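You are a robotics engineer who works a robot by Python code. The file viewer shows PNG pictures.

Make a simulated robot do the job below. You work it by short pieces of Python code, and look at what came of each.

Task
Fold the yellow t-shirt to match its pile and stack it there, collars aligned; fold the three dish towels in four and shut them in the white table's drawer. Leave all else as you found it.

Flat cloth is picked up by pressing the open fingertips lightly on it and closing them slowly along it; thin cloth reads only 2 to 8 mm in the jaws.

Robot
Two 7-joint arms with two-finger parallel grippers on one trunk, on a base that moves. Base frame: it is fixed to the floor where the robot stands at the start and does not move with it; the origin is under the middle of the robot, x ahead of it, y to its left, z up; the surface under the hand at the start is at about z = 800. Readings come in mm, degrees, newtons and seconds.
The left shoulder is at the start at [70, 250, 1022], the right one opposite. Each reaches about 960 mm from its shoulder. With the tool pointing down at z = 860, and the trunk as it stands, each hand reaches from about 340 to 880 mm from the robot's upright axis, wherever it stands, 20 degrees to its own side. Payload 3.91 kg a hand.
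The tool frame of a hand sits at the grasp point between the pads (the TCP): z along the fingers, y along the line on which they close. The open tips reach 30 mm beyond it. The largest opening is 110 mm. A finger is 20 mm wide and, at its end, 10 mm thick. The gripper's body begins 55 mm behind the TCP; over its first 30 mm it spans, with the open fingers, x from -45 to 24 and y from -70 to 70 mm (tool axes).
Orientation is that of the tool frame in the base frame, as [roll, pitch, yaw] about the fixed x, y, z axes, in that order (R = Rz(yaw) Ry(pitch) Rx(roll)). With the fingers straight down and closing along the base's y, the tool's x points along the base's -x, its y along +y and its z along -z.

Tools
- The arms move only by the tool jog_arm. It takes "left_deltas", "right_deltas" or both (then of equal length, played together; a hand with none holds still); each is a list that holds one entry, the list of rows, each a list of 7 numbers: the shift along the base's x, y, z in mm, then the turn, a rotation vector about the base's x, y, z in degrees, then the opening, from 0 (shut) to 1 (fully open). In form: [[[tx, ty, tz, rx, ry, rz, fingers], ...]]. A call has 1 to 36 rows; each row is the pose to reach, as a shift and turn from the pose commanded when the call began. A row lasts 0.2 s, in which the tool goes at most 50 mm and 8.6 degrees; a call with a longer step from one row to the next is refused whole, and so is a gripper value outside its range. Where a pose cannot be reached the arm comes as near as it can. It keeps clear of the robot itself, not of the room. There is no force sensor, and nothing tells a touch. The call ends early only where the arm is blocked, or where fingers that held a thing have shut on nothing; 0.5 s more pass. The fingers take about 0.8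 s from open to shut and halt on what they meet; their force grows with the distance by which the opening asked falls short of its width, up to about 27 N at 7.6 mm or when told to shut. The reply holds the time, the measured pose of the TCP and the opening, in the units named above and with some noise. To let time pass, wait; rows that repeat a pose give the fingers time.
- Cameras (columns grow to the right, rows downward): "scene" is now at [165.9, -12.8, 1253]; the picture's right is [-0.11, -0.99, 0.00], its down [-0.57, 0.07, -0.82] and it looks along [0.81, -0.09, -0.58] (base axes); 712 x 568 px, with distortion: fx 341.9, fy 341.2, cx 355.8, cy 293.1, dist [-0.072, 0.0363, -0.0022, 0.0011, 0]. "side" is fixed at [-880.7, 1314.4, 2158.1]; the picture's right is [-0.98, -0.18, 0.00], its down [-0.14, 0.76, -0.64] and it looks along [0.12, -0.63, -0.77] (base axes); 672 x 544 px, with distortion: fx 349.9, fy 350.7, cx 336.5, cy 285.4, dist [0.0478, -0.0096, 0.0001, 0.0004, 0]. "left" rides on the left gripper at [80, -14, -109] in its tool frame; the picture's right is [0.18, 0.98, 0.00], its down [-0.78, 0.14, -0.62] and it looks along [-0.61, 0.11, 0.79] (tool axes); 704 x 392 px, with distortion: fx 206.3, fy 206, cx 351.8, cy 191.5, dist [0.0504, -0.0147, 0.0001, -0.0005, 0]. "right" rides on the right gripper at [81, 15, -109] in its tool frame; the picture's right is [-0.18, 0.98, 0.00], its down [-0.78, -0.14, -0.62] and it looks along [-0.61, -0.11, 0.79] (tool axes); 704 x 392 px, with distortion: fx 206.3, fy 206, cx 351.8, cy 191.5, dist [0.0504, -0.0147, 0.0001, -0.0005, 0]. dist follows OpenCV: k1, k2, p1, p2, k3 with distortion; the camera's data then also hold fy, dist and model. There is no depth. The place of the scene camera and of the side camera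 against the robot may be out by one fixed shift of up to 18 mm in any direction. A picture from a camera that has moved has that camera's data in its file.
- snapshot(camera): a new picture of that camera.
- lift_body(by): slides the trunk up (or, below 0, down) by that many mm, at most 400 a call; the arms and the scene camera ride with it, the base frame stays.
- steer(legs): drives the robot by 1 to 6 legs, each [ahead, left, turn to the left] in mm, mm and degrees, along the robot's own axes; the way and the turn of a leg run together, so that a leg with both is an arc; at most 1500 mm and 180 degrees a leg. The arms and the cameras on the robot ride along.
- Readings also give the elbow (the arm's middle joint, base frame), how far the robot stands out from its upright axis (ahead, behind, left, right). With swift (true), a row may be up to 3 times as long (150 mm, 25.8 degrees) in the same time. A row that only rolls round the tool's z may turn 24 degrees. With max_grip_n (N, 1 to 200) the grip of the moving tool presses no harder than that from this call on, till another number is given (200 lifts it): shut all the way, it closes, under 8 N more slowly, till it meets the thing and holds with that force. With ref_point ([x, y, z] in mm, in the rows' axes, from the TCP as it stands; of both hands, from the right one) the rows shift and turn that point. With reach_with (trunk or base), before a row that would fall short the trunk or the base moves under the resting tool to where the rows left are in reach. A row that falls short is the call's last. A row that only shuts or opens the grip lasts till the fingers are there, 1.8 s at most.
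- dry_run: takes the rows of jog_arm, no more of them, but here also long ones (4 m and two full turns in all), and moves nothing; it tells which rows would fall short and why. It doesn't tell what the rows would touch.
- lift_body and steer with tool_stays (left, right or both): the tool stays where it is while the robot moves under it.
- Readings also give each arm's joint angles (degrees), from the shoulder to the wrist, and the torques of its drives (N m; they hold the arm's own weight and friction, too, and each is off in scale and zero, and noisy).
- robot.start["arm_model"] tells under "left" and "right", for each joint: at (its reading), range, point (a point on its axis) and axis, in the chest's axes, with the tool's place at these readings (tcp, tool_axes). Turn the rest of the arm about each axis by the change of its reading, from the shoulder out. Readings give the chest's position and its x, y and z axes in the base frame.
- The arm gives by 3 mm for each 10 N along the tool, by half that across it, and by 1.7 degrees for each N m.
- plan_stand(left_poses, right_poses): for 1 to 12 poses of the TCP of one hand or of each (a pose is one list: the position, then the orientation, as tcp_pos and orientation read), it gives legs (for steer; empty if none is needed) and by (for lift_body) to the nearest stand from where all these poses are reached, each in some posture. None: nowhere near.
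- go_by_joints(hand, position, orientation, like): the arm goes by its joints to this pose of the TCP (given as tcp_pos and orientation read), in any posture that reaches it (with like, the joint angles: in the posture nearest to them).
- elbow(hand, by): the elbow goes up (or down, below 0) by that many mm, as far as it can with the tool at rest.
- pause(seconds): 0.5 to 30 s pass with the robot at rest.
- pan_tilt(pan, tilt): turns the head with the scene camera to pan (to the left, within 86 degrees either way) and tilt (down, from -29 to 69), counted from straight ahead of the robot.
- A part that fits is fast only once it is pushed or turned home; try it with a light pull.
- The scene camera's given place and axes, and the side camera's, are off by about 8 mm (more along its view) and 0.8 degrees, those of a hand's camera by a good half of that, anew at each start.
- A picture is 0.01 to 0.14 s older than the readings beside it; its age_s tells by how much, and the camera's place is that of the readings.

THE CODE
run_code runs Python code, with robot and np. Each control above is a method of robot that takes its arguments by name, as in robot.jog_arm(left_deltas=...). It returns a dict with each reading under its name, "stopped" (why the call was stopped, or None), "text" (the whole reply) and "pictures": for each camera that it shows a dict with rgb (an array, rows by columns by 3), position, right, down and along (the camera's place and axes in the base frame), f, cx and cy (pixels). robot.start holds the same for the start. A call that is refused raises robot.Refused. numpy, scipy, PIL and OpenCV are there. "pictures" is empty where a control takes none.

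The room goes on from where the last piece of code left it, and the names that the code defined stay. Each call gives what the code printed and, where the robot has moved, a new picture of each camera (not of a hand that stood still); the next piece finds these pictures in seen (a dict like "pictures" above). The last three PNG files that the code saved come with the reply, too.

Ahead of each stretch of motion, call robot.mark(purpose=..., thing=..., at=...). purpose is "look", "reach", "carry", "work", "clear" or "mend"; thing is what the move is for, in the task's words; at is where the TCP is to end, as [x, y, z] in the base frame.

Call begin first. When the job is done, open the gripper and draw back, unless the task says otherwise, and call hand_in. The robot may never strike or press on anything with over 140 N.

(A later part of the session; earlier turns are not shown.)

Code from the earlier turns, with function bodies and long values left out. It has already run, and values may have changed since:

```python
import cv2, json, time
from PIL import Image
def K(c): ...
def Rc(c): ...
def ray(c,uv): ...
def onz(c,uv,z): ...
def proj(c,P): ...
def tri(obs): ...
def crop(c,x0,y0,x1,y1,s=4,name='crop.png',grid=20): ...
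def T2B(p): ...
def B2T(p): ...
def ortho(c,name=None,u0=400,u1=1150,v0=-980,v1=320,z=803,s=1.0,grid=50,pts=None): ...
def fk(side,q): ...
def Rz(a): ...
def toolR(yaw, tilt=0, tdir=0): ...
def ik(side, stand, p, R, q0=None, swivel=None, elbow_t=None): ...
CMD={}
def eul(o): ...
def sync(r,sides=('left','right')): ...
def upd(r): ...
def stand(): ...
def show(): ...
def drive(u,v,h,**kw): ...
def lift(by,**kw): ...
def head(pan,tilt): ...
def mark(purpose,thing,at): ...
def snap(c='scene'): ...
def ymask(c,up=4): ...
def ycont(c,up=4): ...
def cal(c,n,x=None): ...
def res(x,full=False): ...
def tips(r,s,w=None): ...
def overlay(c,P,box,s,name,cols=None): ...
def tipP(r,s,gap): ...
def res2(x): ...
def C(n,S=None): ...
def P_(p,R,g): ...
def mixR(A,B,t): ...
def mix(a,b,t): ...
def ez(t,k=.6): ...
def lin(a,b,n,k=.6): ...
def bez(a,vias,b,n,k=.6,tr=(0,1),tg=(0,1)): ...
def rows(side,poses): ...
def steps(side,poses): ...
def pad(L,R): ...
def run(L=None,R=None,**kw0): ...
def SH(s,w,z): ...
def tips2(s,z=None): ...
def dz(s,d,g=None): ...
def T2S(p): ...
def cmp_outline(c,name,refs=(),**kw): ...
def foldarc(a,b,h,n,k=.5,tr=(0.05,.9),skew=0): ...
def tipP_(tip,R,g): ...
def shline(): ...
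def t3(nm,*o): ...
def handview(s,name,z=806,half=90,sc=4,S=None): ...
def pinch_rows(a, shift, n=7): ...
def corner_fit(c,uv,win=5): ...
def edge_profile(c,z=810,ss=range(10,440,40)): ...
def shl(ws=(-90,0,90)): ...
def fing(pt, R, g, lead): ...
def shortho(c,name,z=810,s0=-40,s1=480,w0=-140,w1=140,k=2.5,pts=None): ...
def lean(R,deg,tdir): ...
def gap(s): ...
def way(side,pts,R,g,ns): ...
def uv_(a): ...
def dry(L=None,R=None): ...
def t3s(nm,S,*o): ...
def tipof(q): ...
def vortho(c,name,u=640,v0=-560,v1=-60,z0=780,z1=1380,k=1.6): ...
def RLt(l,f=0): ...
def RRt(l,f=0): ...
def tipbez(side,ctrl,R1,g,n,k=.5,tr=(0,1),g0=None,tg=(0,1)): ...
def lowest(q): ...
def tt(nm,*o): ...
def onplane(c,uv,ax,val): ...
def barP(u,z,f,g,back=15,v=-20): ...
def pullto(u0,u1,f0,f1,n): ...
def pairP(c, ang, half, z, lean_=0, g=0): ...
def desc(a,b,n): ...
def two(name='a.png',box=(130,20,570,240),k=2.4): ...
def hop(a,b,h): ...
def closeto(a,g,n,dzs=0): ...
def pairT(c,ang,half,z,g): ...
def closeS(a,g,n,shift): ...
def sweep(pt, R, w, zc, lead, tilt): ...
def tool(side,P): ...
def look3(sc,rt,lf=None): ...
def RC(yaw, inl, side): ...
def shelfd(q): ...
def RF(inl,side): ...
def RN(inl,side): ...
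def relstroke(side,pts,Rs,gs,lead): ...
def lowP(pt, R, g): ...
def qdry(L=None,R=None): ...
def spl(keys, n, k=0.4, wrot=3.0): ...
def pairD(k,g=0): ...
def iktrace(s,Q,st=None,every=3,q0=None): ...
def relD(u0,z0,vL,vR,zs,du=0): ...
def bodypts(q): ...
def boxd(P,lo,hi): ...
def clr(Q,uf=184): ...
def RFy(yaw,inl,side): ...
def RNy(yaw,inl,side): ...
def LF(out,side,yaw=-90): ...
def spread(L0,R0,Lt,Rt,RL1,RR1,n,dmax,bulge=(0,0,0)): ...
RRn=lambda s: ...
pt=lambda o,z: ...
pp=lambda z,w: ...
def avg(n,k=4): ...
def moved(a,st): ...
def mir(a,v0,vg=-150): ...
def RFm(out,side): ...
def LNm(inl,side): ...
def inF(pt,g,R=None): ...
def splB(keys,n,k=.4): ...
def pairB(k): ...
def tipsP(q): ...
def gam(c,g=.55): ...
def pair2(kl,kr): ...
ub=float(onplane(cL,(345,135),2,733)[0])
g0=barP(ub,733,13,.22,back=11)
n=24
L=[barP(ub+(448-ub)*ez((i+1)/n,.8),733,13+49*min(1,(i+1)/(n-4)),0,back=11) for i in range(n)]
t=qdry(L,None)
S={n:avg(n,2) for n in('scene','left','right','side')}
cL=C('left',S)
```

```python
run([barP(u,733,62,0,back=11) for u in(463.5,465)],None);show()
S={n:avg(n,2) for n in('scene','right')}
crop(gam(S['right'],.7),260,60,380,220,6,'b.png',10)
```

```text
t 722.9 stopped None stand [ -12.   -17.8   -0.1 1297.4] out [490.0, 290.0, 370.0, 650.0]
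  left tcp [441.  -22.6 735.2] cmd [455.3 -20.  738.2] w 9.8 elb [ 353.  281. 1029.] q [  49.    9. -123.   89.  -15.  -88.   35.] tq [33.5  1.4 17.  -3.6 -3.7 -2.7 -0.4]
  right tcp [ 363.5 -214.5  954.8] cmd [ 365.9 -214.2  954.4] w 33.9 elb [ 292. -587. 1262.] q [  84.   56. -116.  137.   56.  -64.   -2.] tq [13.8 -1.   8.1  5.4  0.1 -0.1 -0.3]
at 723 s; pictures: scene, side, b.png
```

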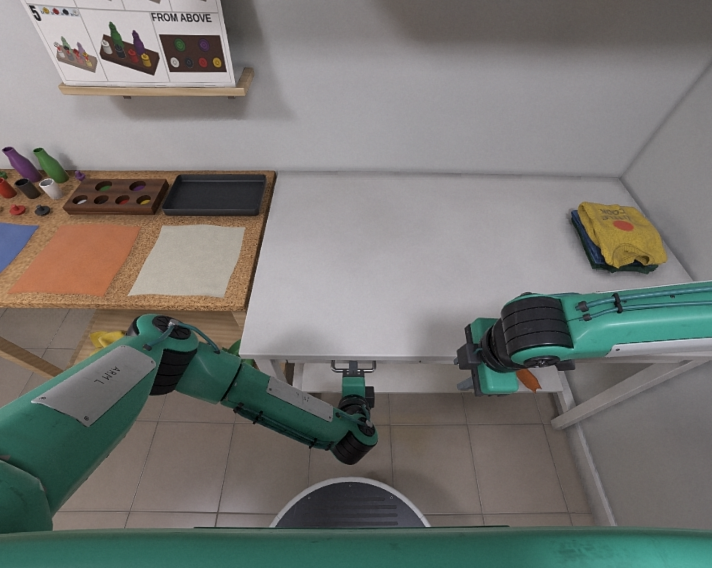

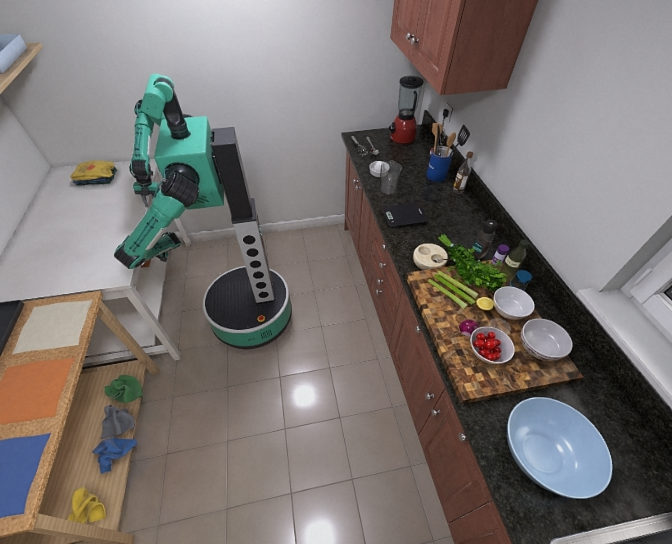

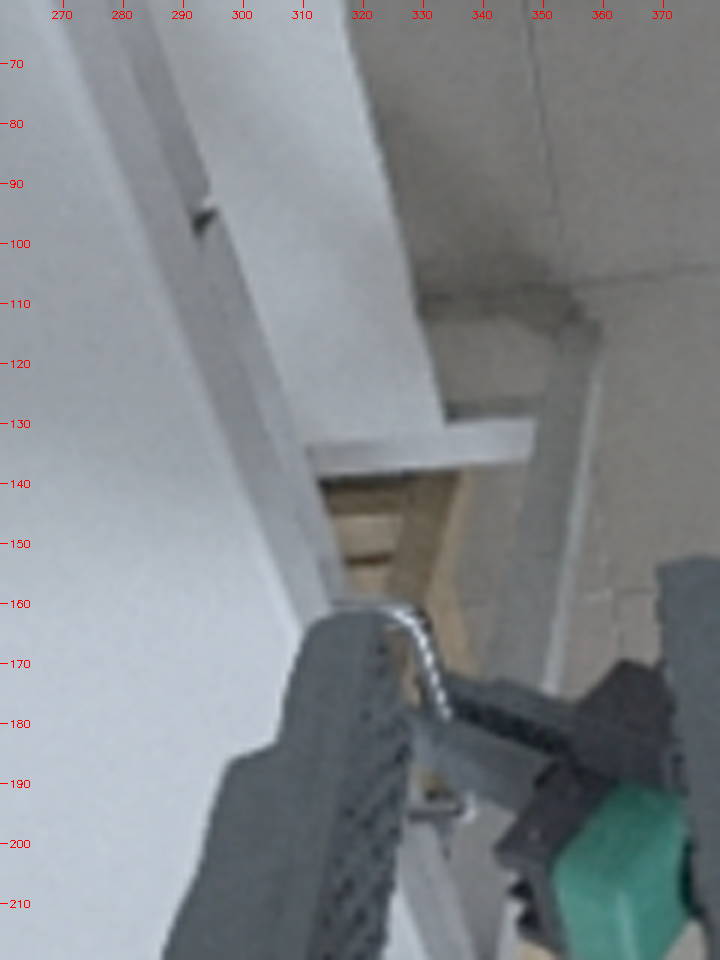

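```python
a=barP(452,731,62,0,back=11);z=a['R'][:,2]
L=[a,P_(a['p']-[1,0,0],a['R'],.14),P_(a['p']-[1,0,0],a['R'],.24),P_(a['p']-14*z,a['R'],.24),P_(a['p']-42*z,a['R'],.24)]
L+=tipbez(L[-1],[(360,-10,775),(335,110,870)],RLt(8,30),.9,9,.3,tg=(.25,1))
R=[CMD['right']]*5+[P_(CMD['right']['p'],CMD['right']['R'],.3+.6*(i+1)/9) for i in range(9)]
t=qdry(L,R);print(t)
if 'every row' in t:
    mark('clear','drawer',L[-1]['p'])
    run(L,R);show()
    S={n:avg(n,3) for n in('scene','left','right','side')}
    crop(S['scene'],550,180,690,290,7,'a.png',10);crop(gam(S['left'],.8),200,0,520,240,3,'b.png',20);crop(gam(S['right'],.7),260,60,380,220,6,'c.png',10)
```

```text
every row is in reach
t 726.4 stopped None stand [ -11.9  -17.8   -0.1 1297.6] out [440.0, 290.0, 580.0, 650.0]
  left tcp [319.  114.2 896.4] cmd [320.1 114.2 895.7] w 99.1 elb [ 341.  480. 1151.] q [  64.   40. -122.  140.    8.  -83.   25.] tq [13.7  1.7  7.9  6.1 -0.6 -0.4  0.1]
  right tcp [ 365.1 -213.8  954.4] cmd [ 365.9 -214.2  954.4] w 99.1 elb [ 291. -589. 1262.] q [  83.   57. -115.  137.   56.  -64.   -2.] tq [13.7 -0.5  8.1  5.8  0.  -0.3 -0.1]
at 726 s; pictures: scene, right, left, side, a.png, b.png, c.png
```

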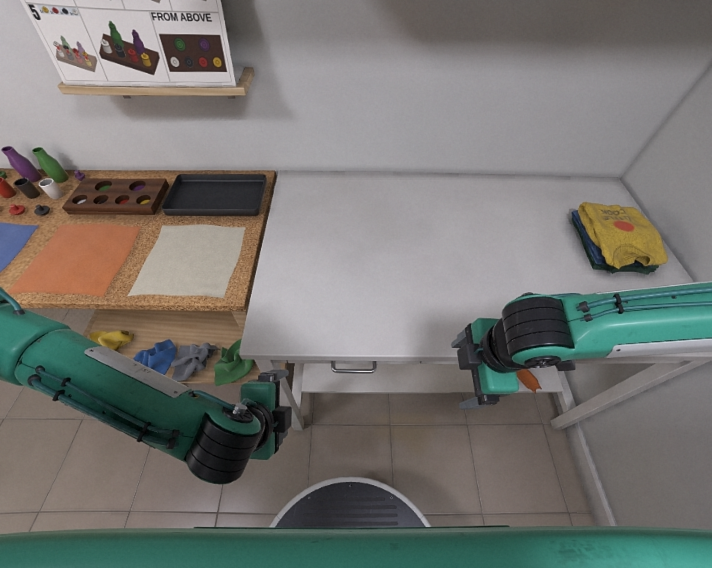

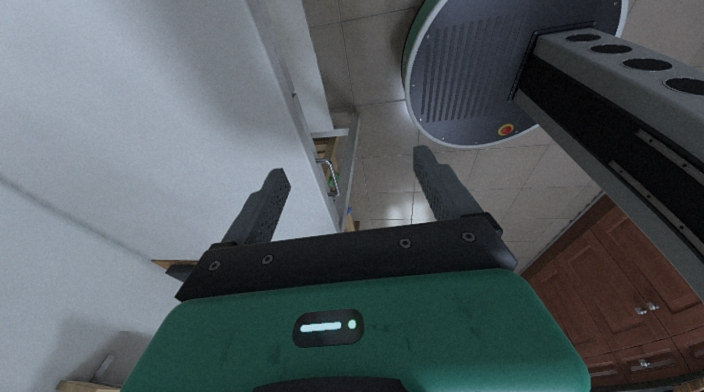

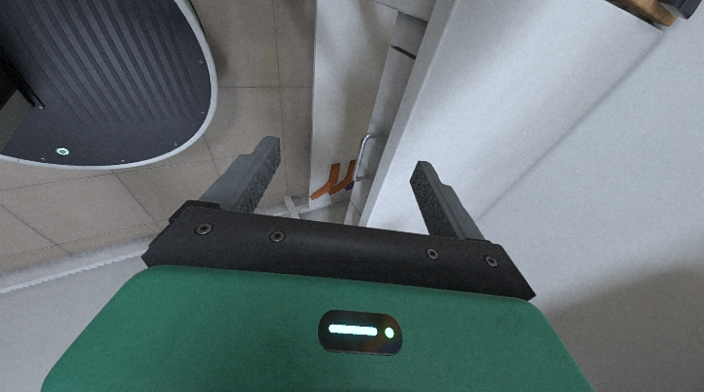

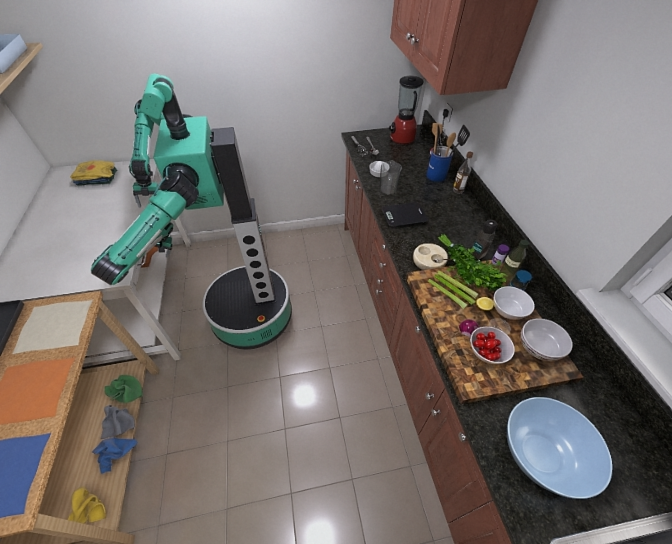

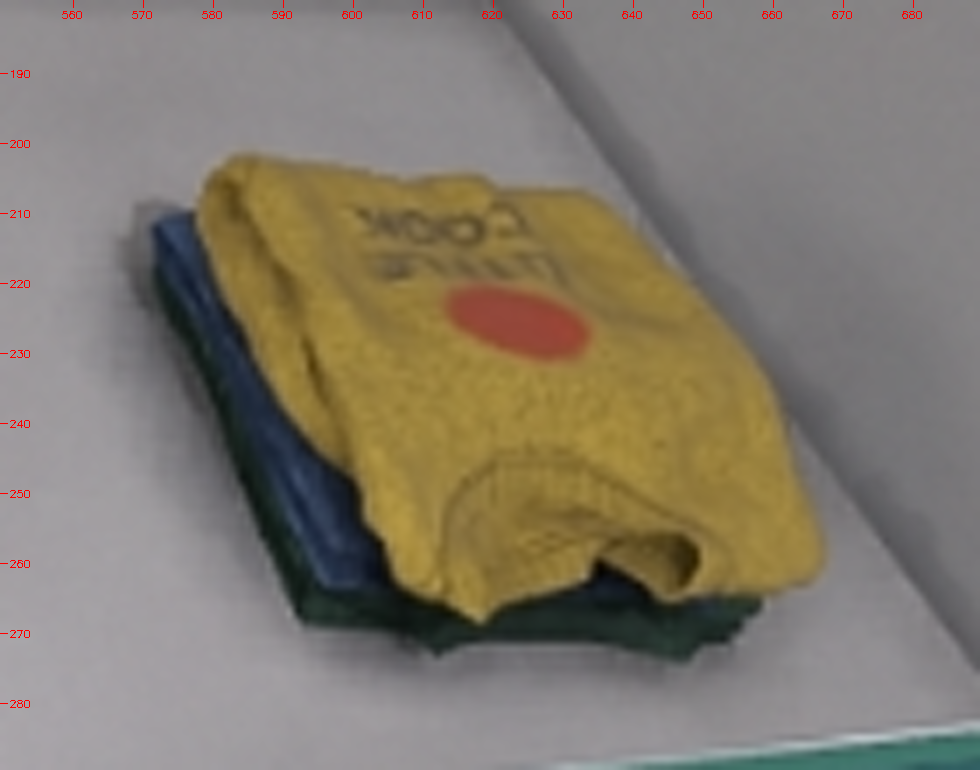

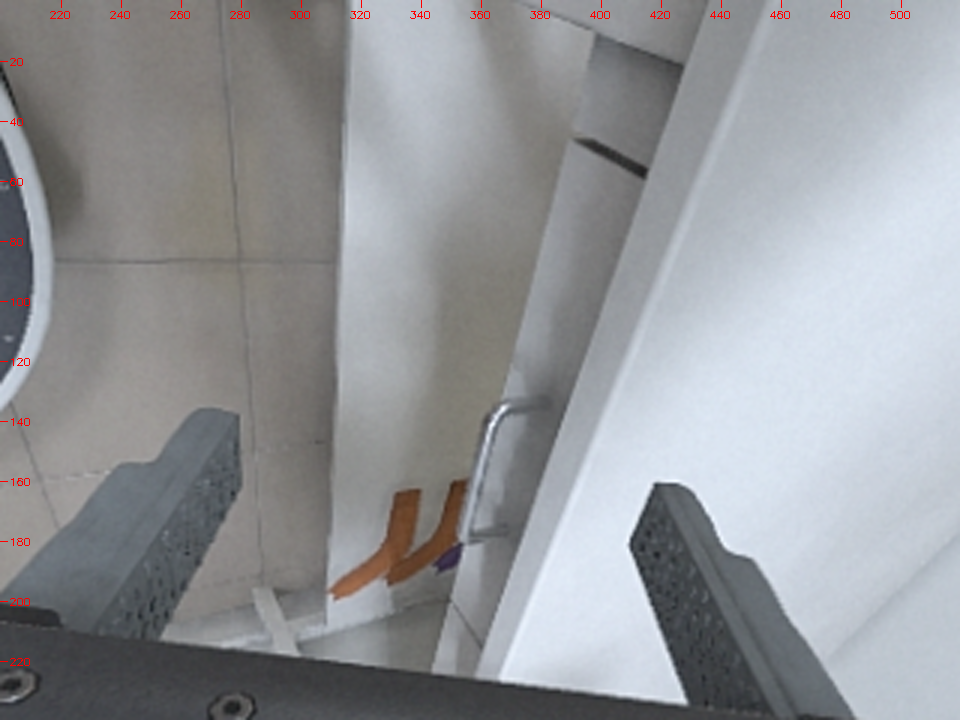

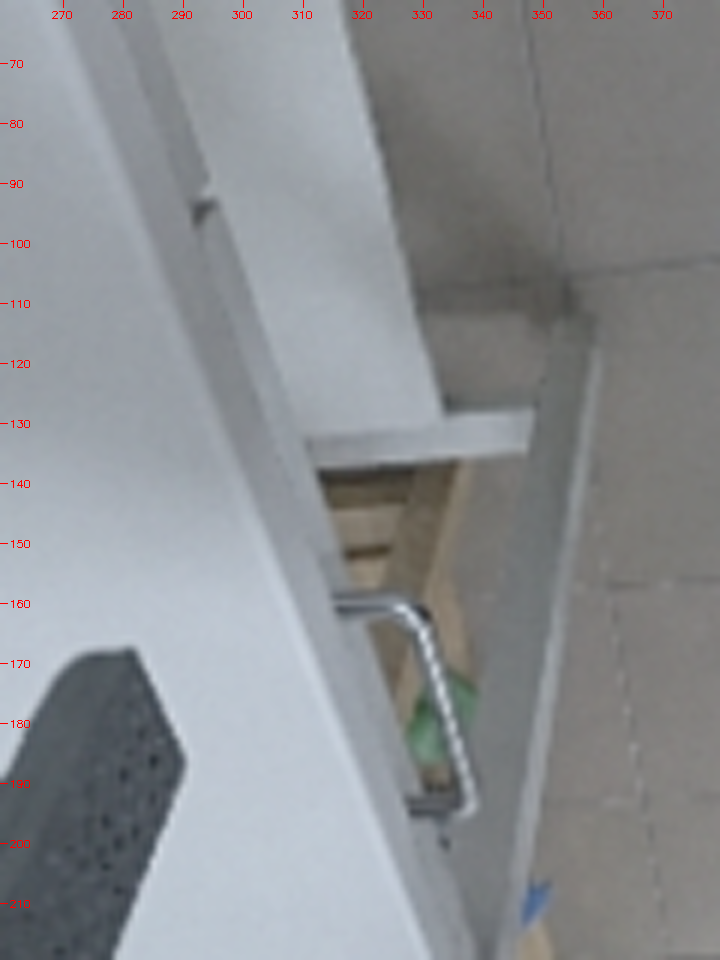

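```python
a=robot.start['pictures']['side']['rgb'];b=S['side']['rgb']
Image.fromarray(np.hstack([a,b])).save('a.png')
d_=np.abs(cv2.GaussianBlur(a.astype(float),(3,3),0)-cv2.GaussianBlur(b.astype(float),(3,3),0)).max(2)
Image.fromarray(np.clip(d_*3,0,255).astype(np.uint8)).save('b.png')
Image.fromarray(robot.start['pictures']['scene']['rgb']).save('c.png')
```

```text
at 726 s; pictures: a.png, b.png, c.png
```

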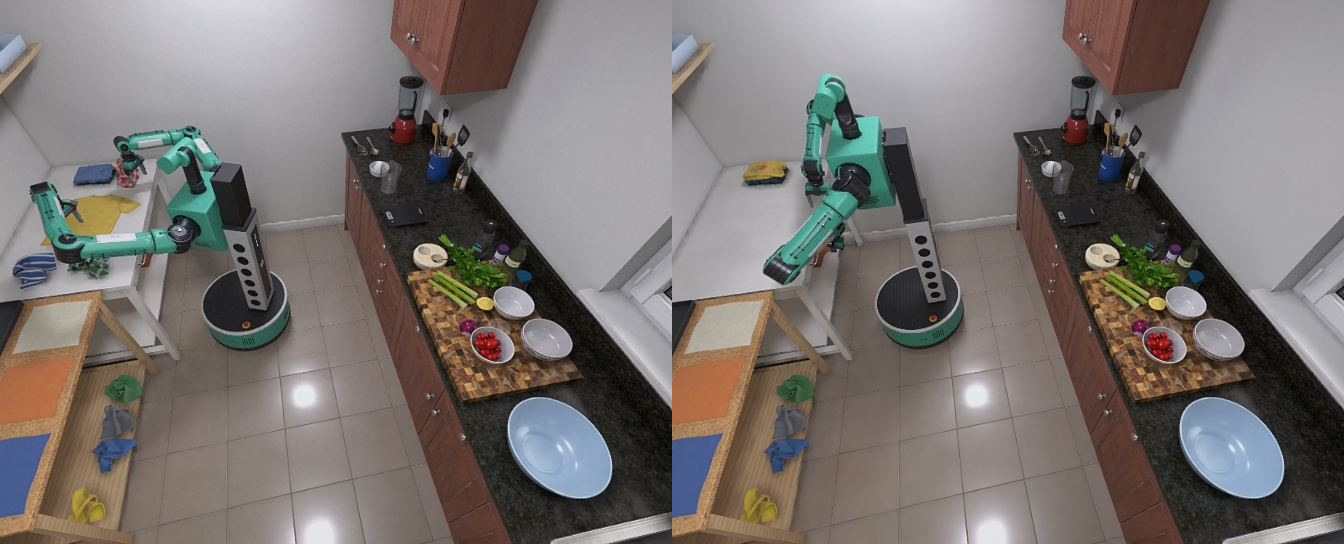

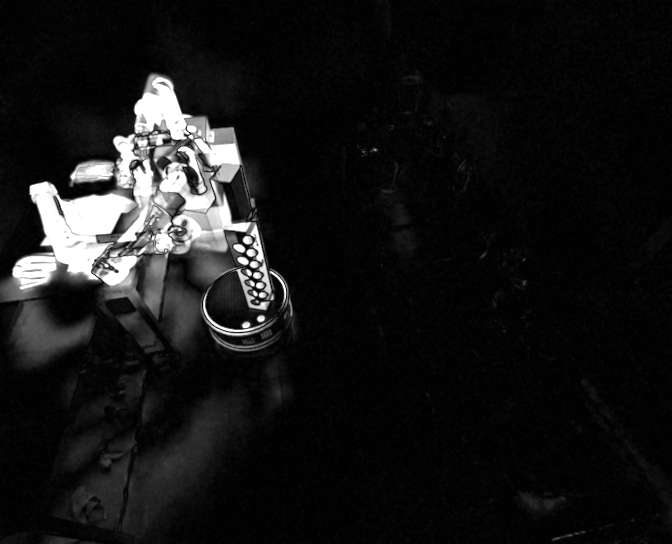

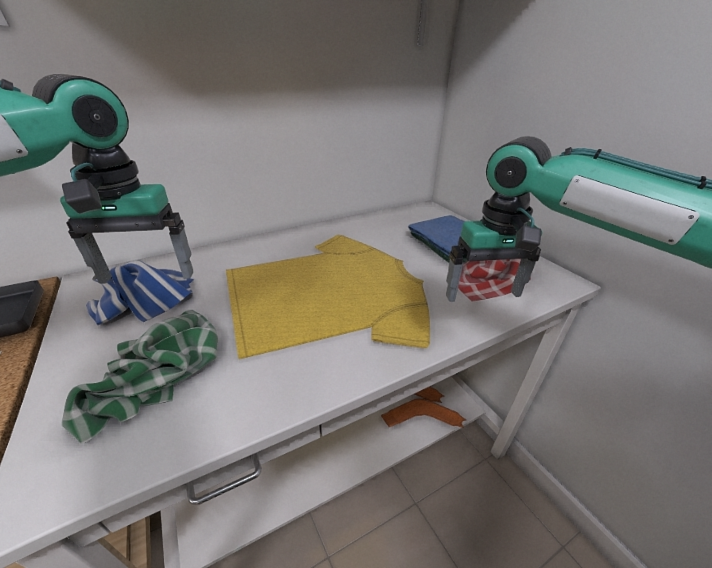

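Request:
hand_in()

```text
Handed in.
```

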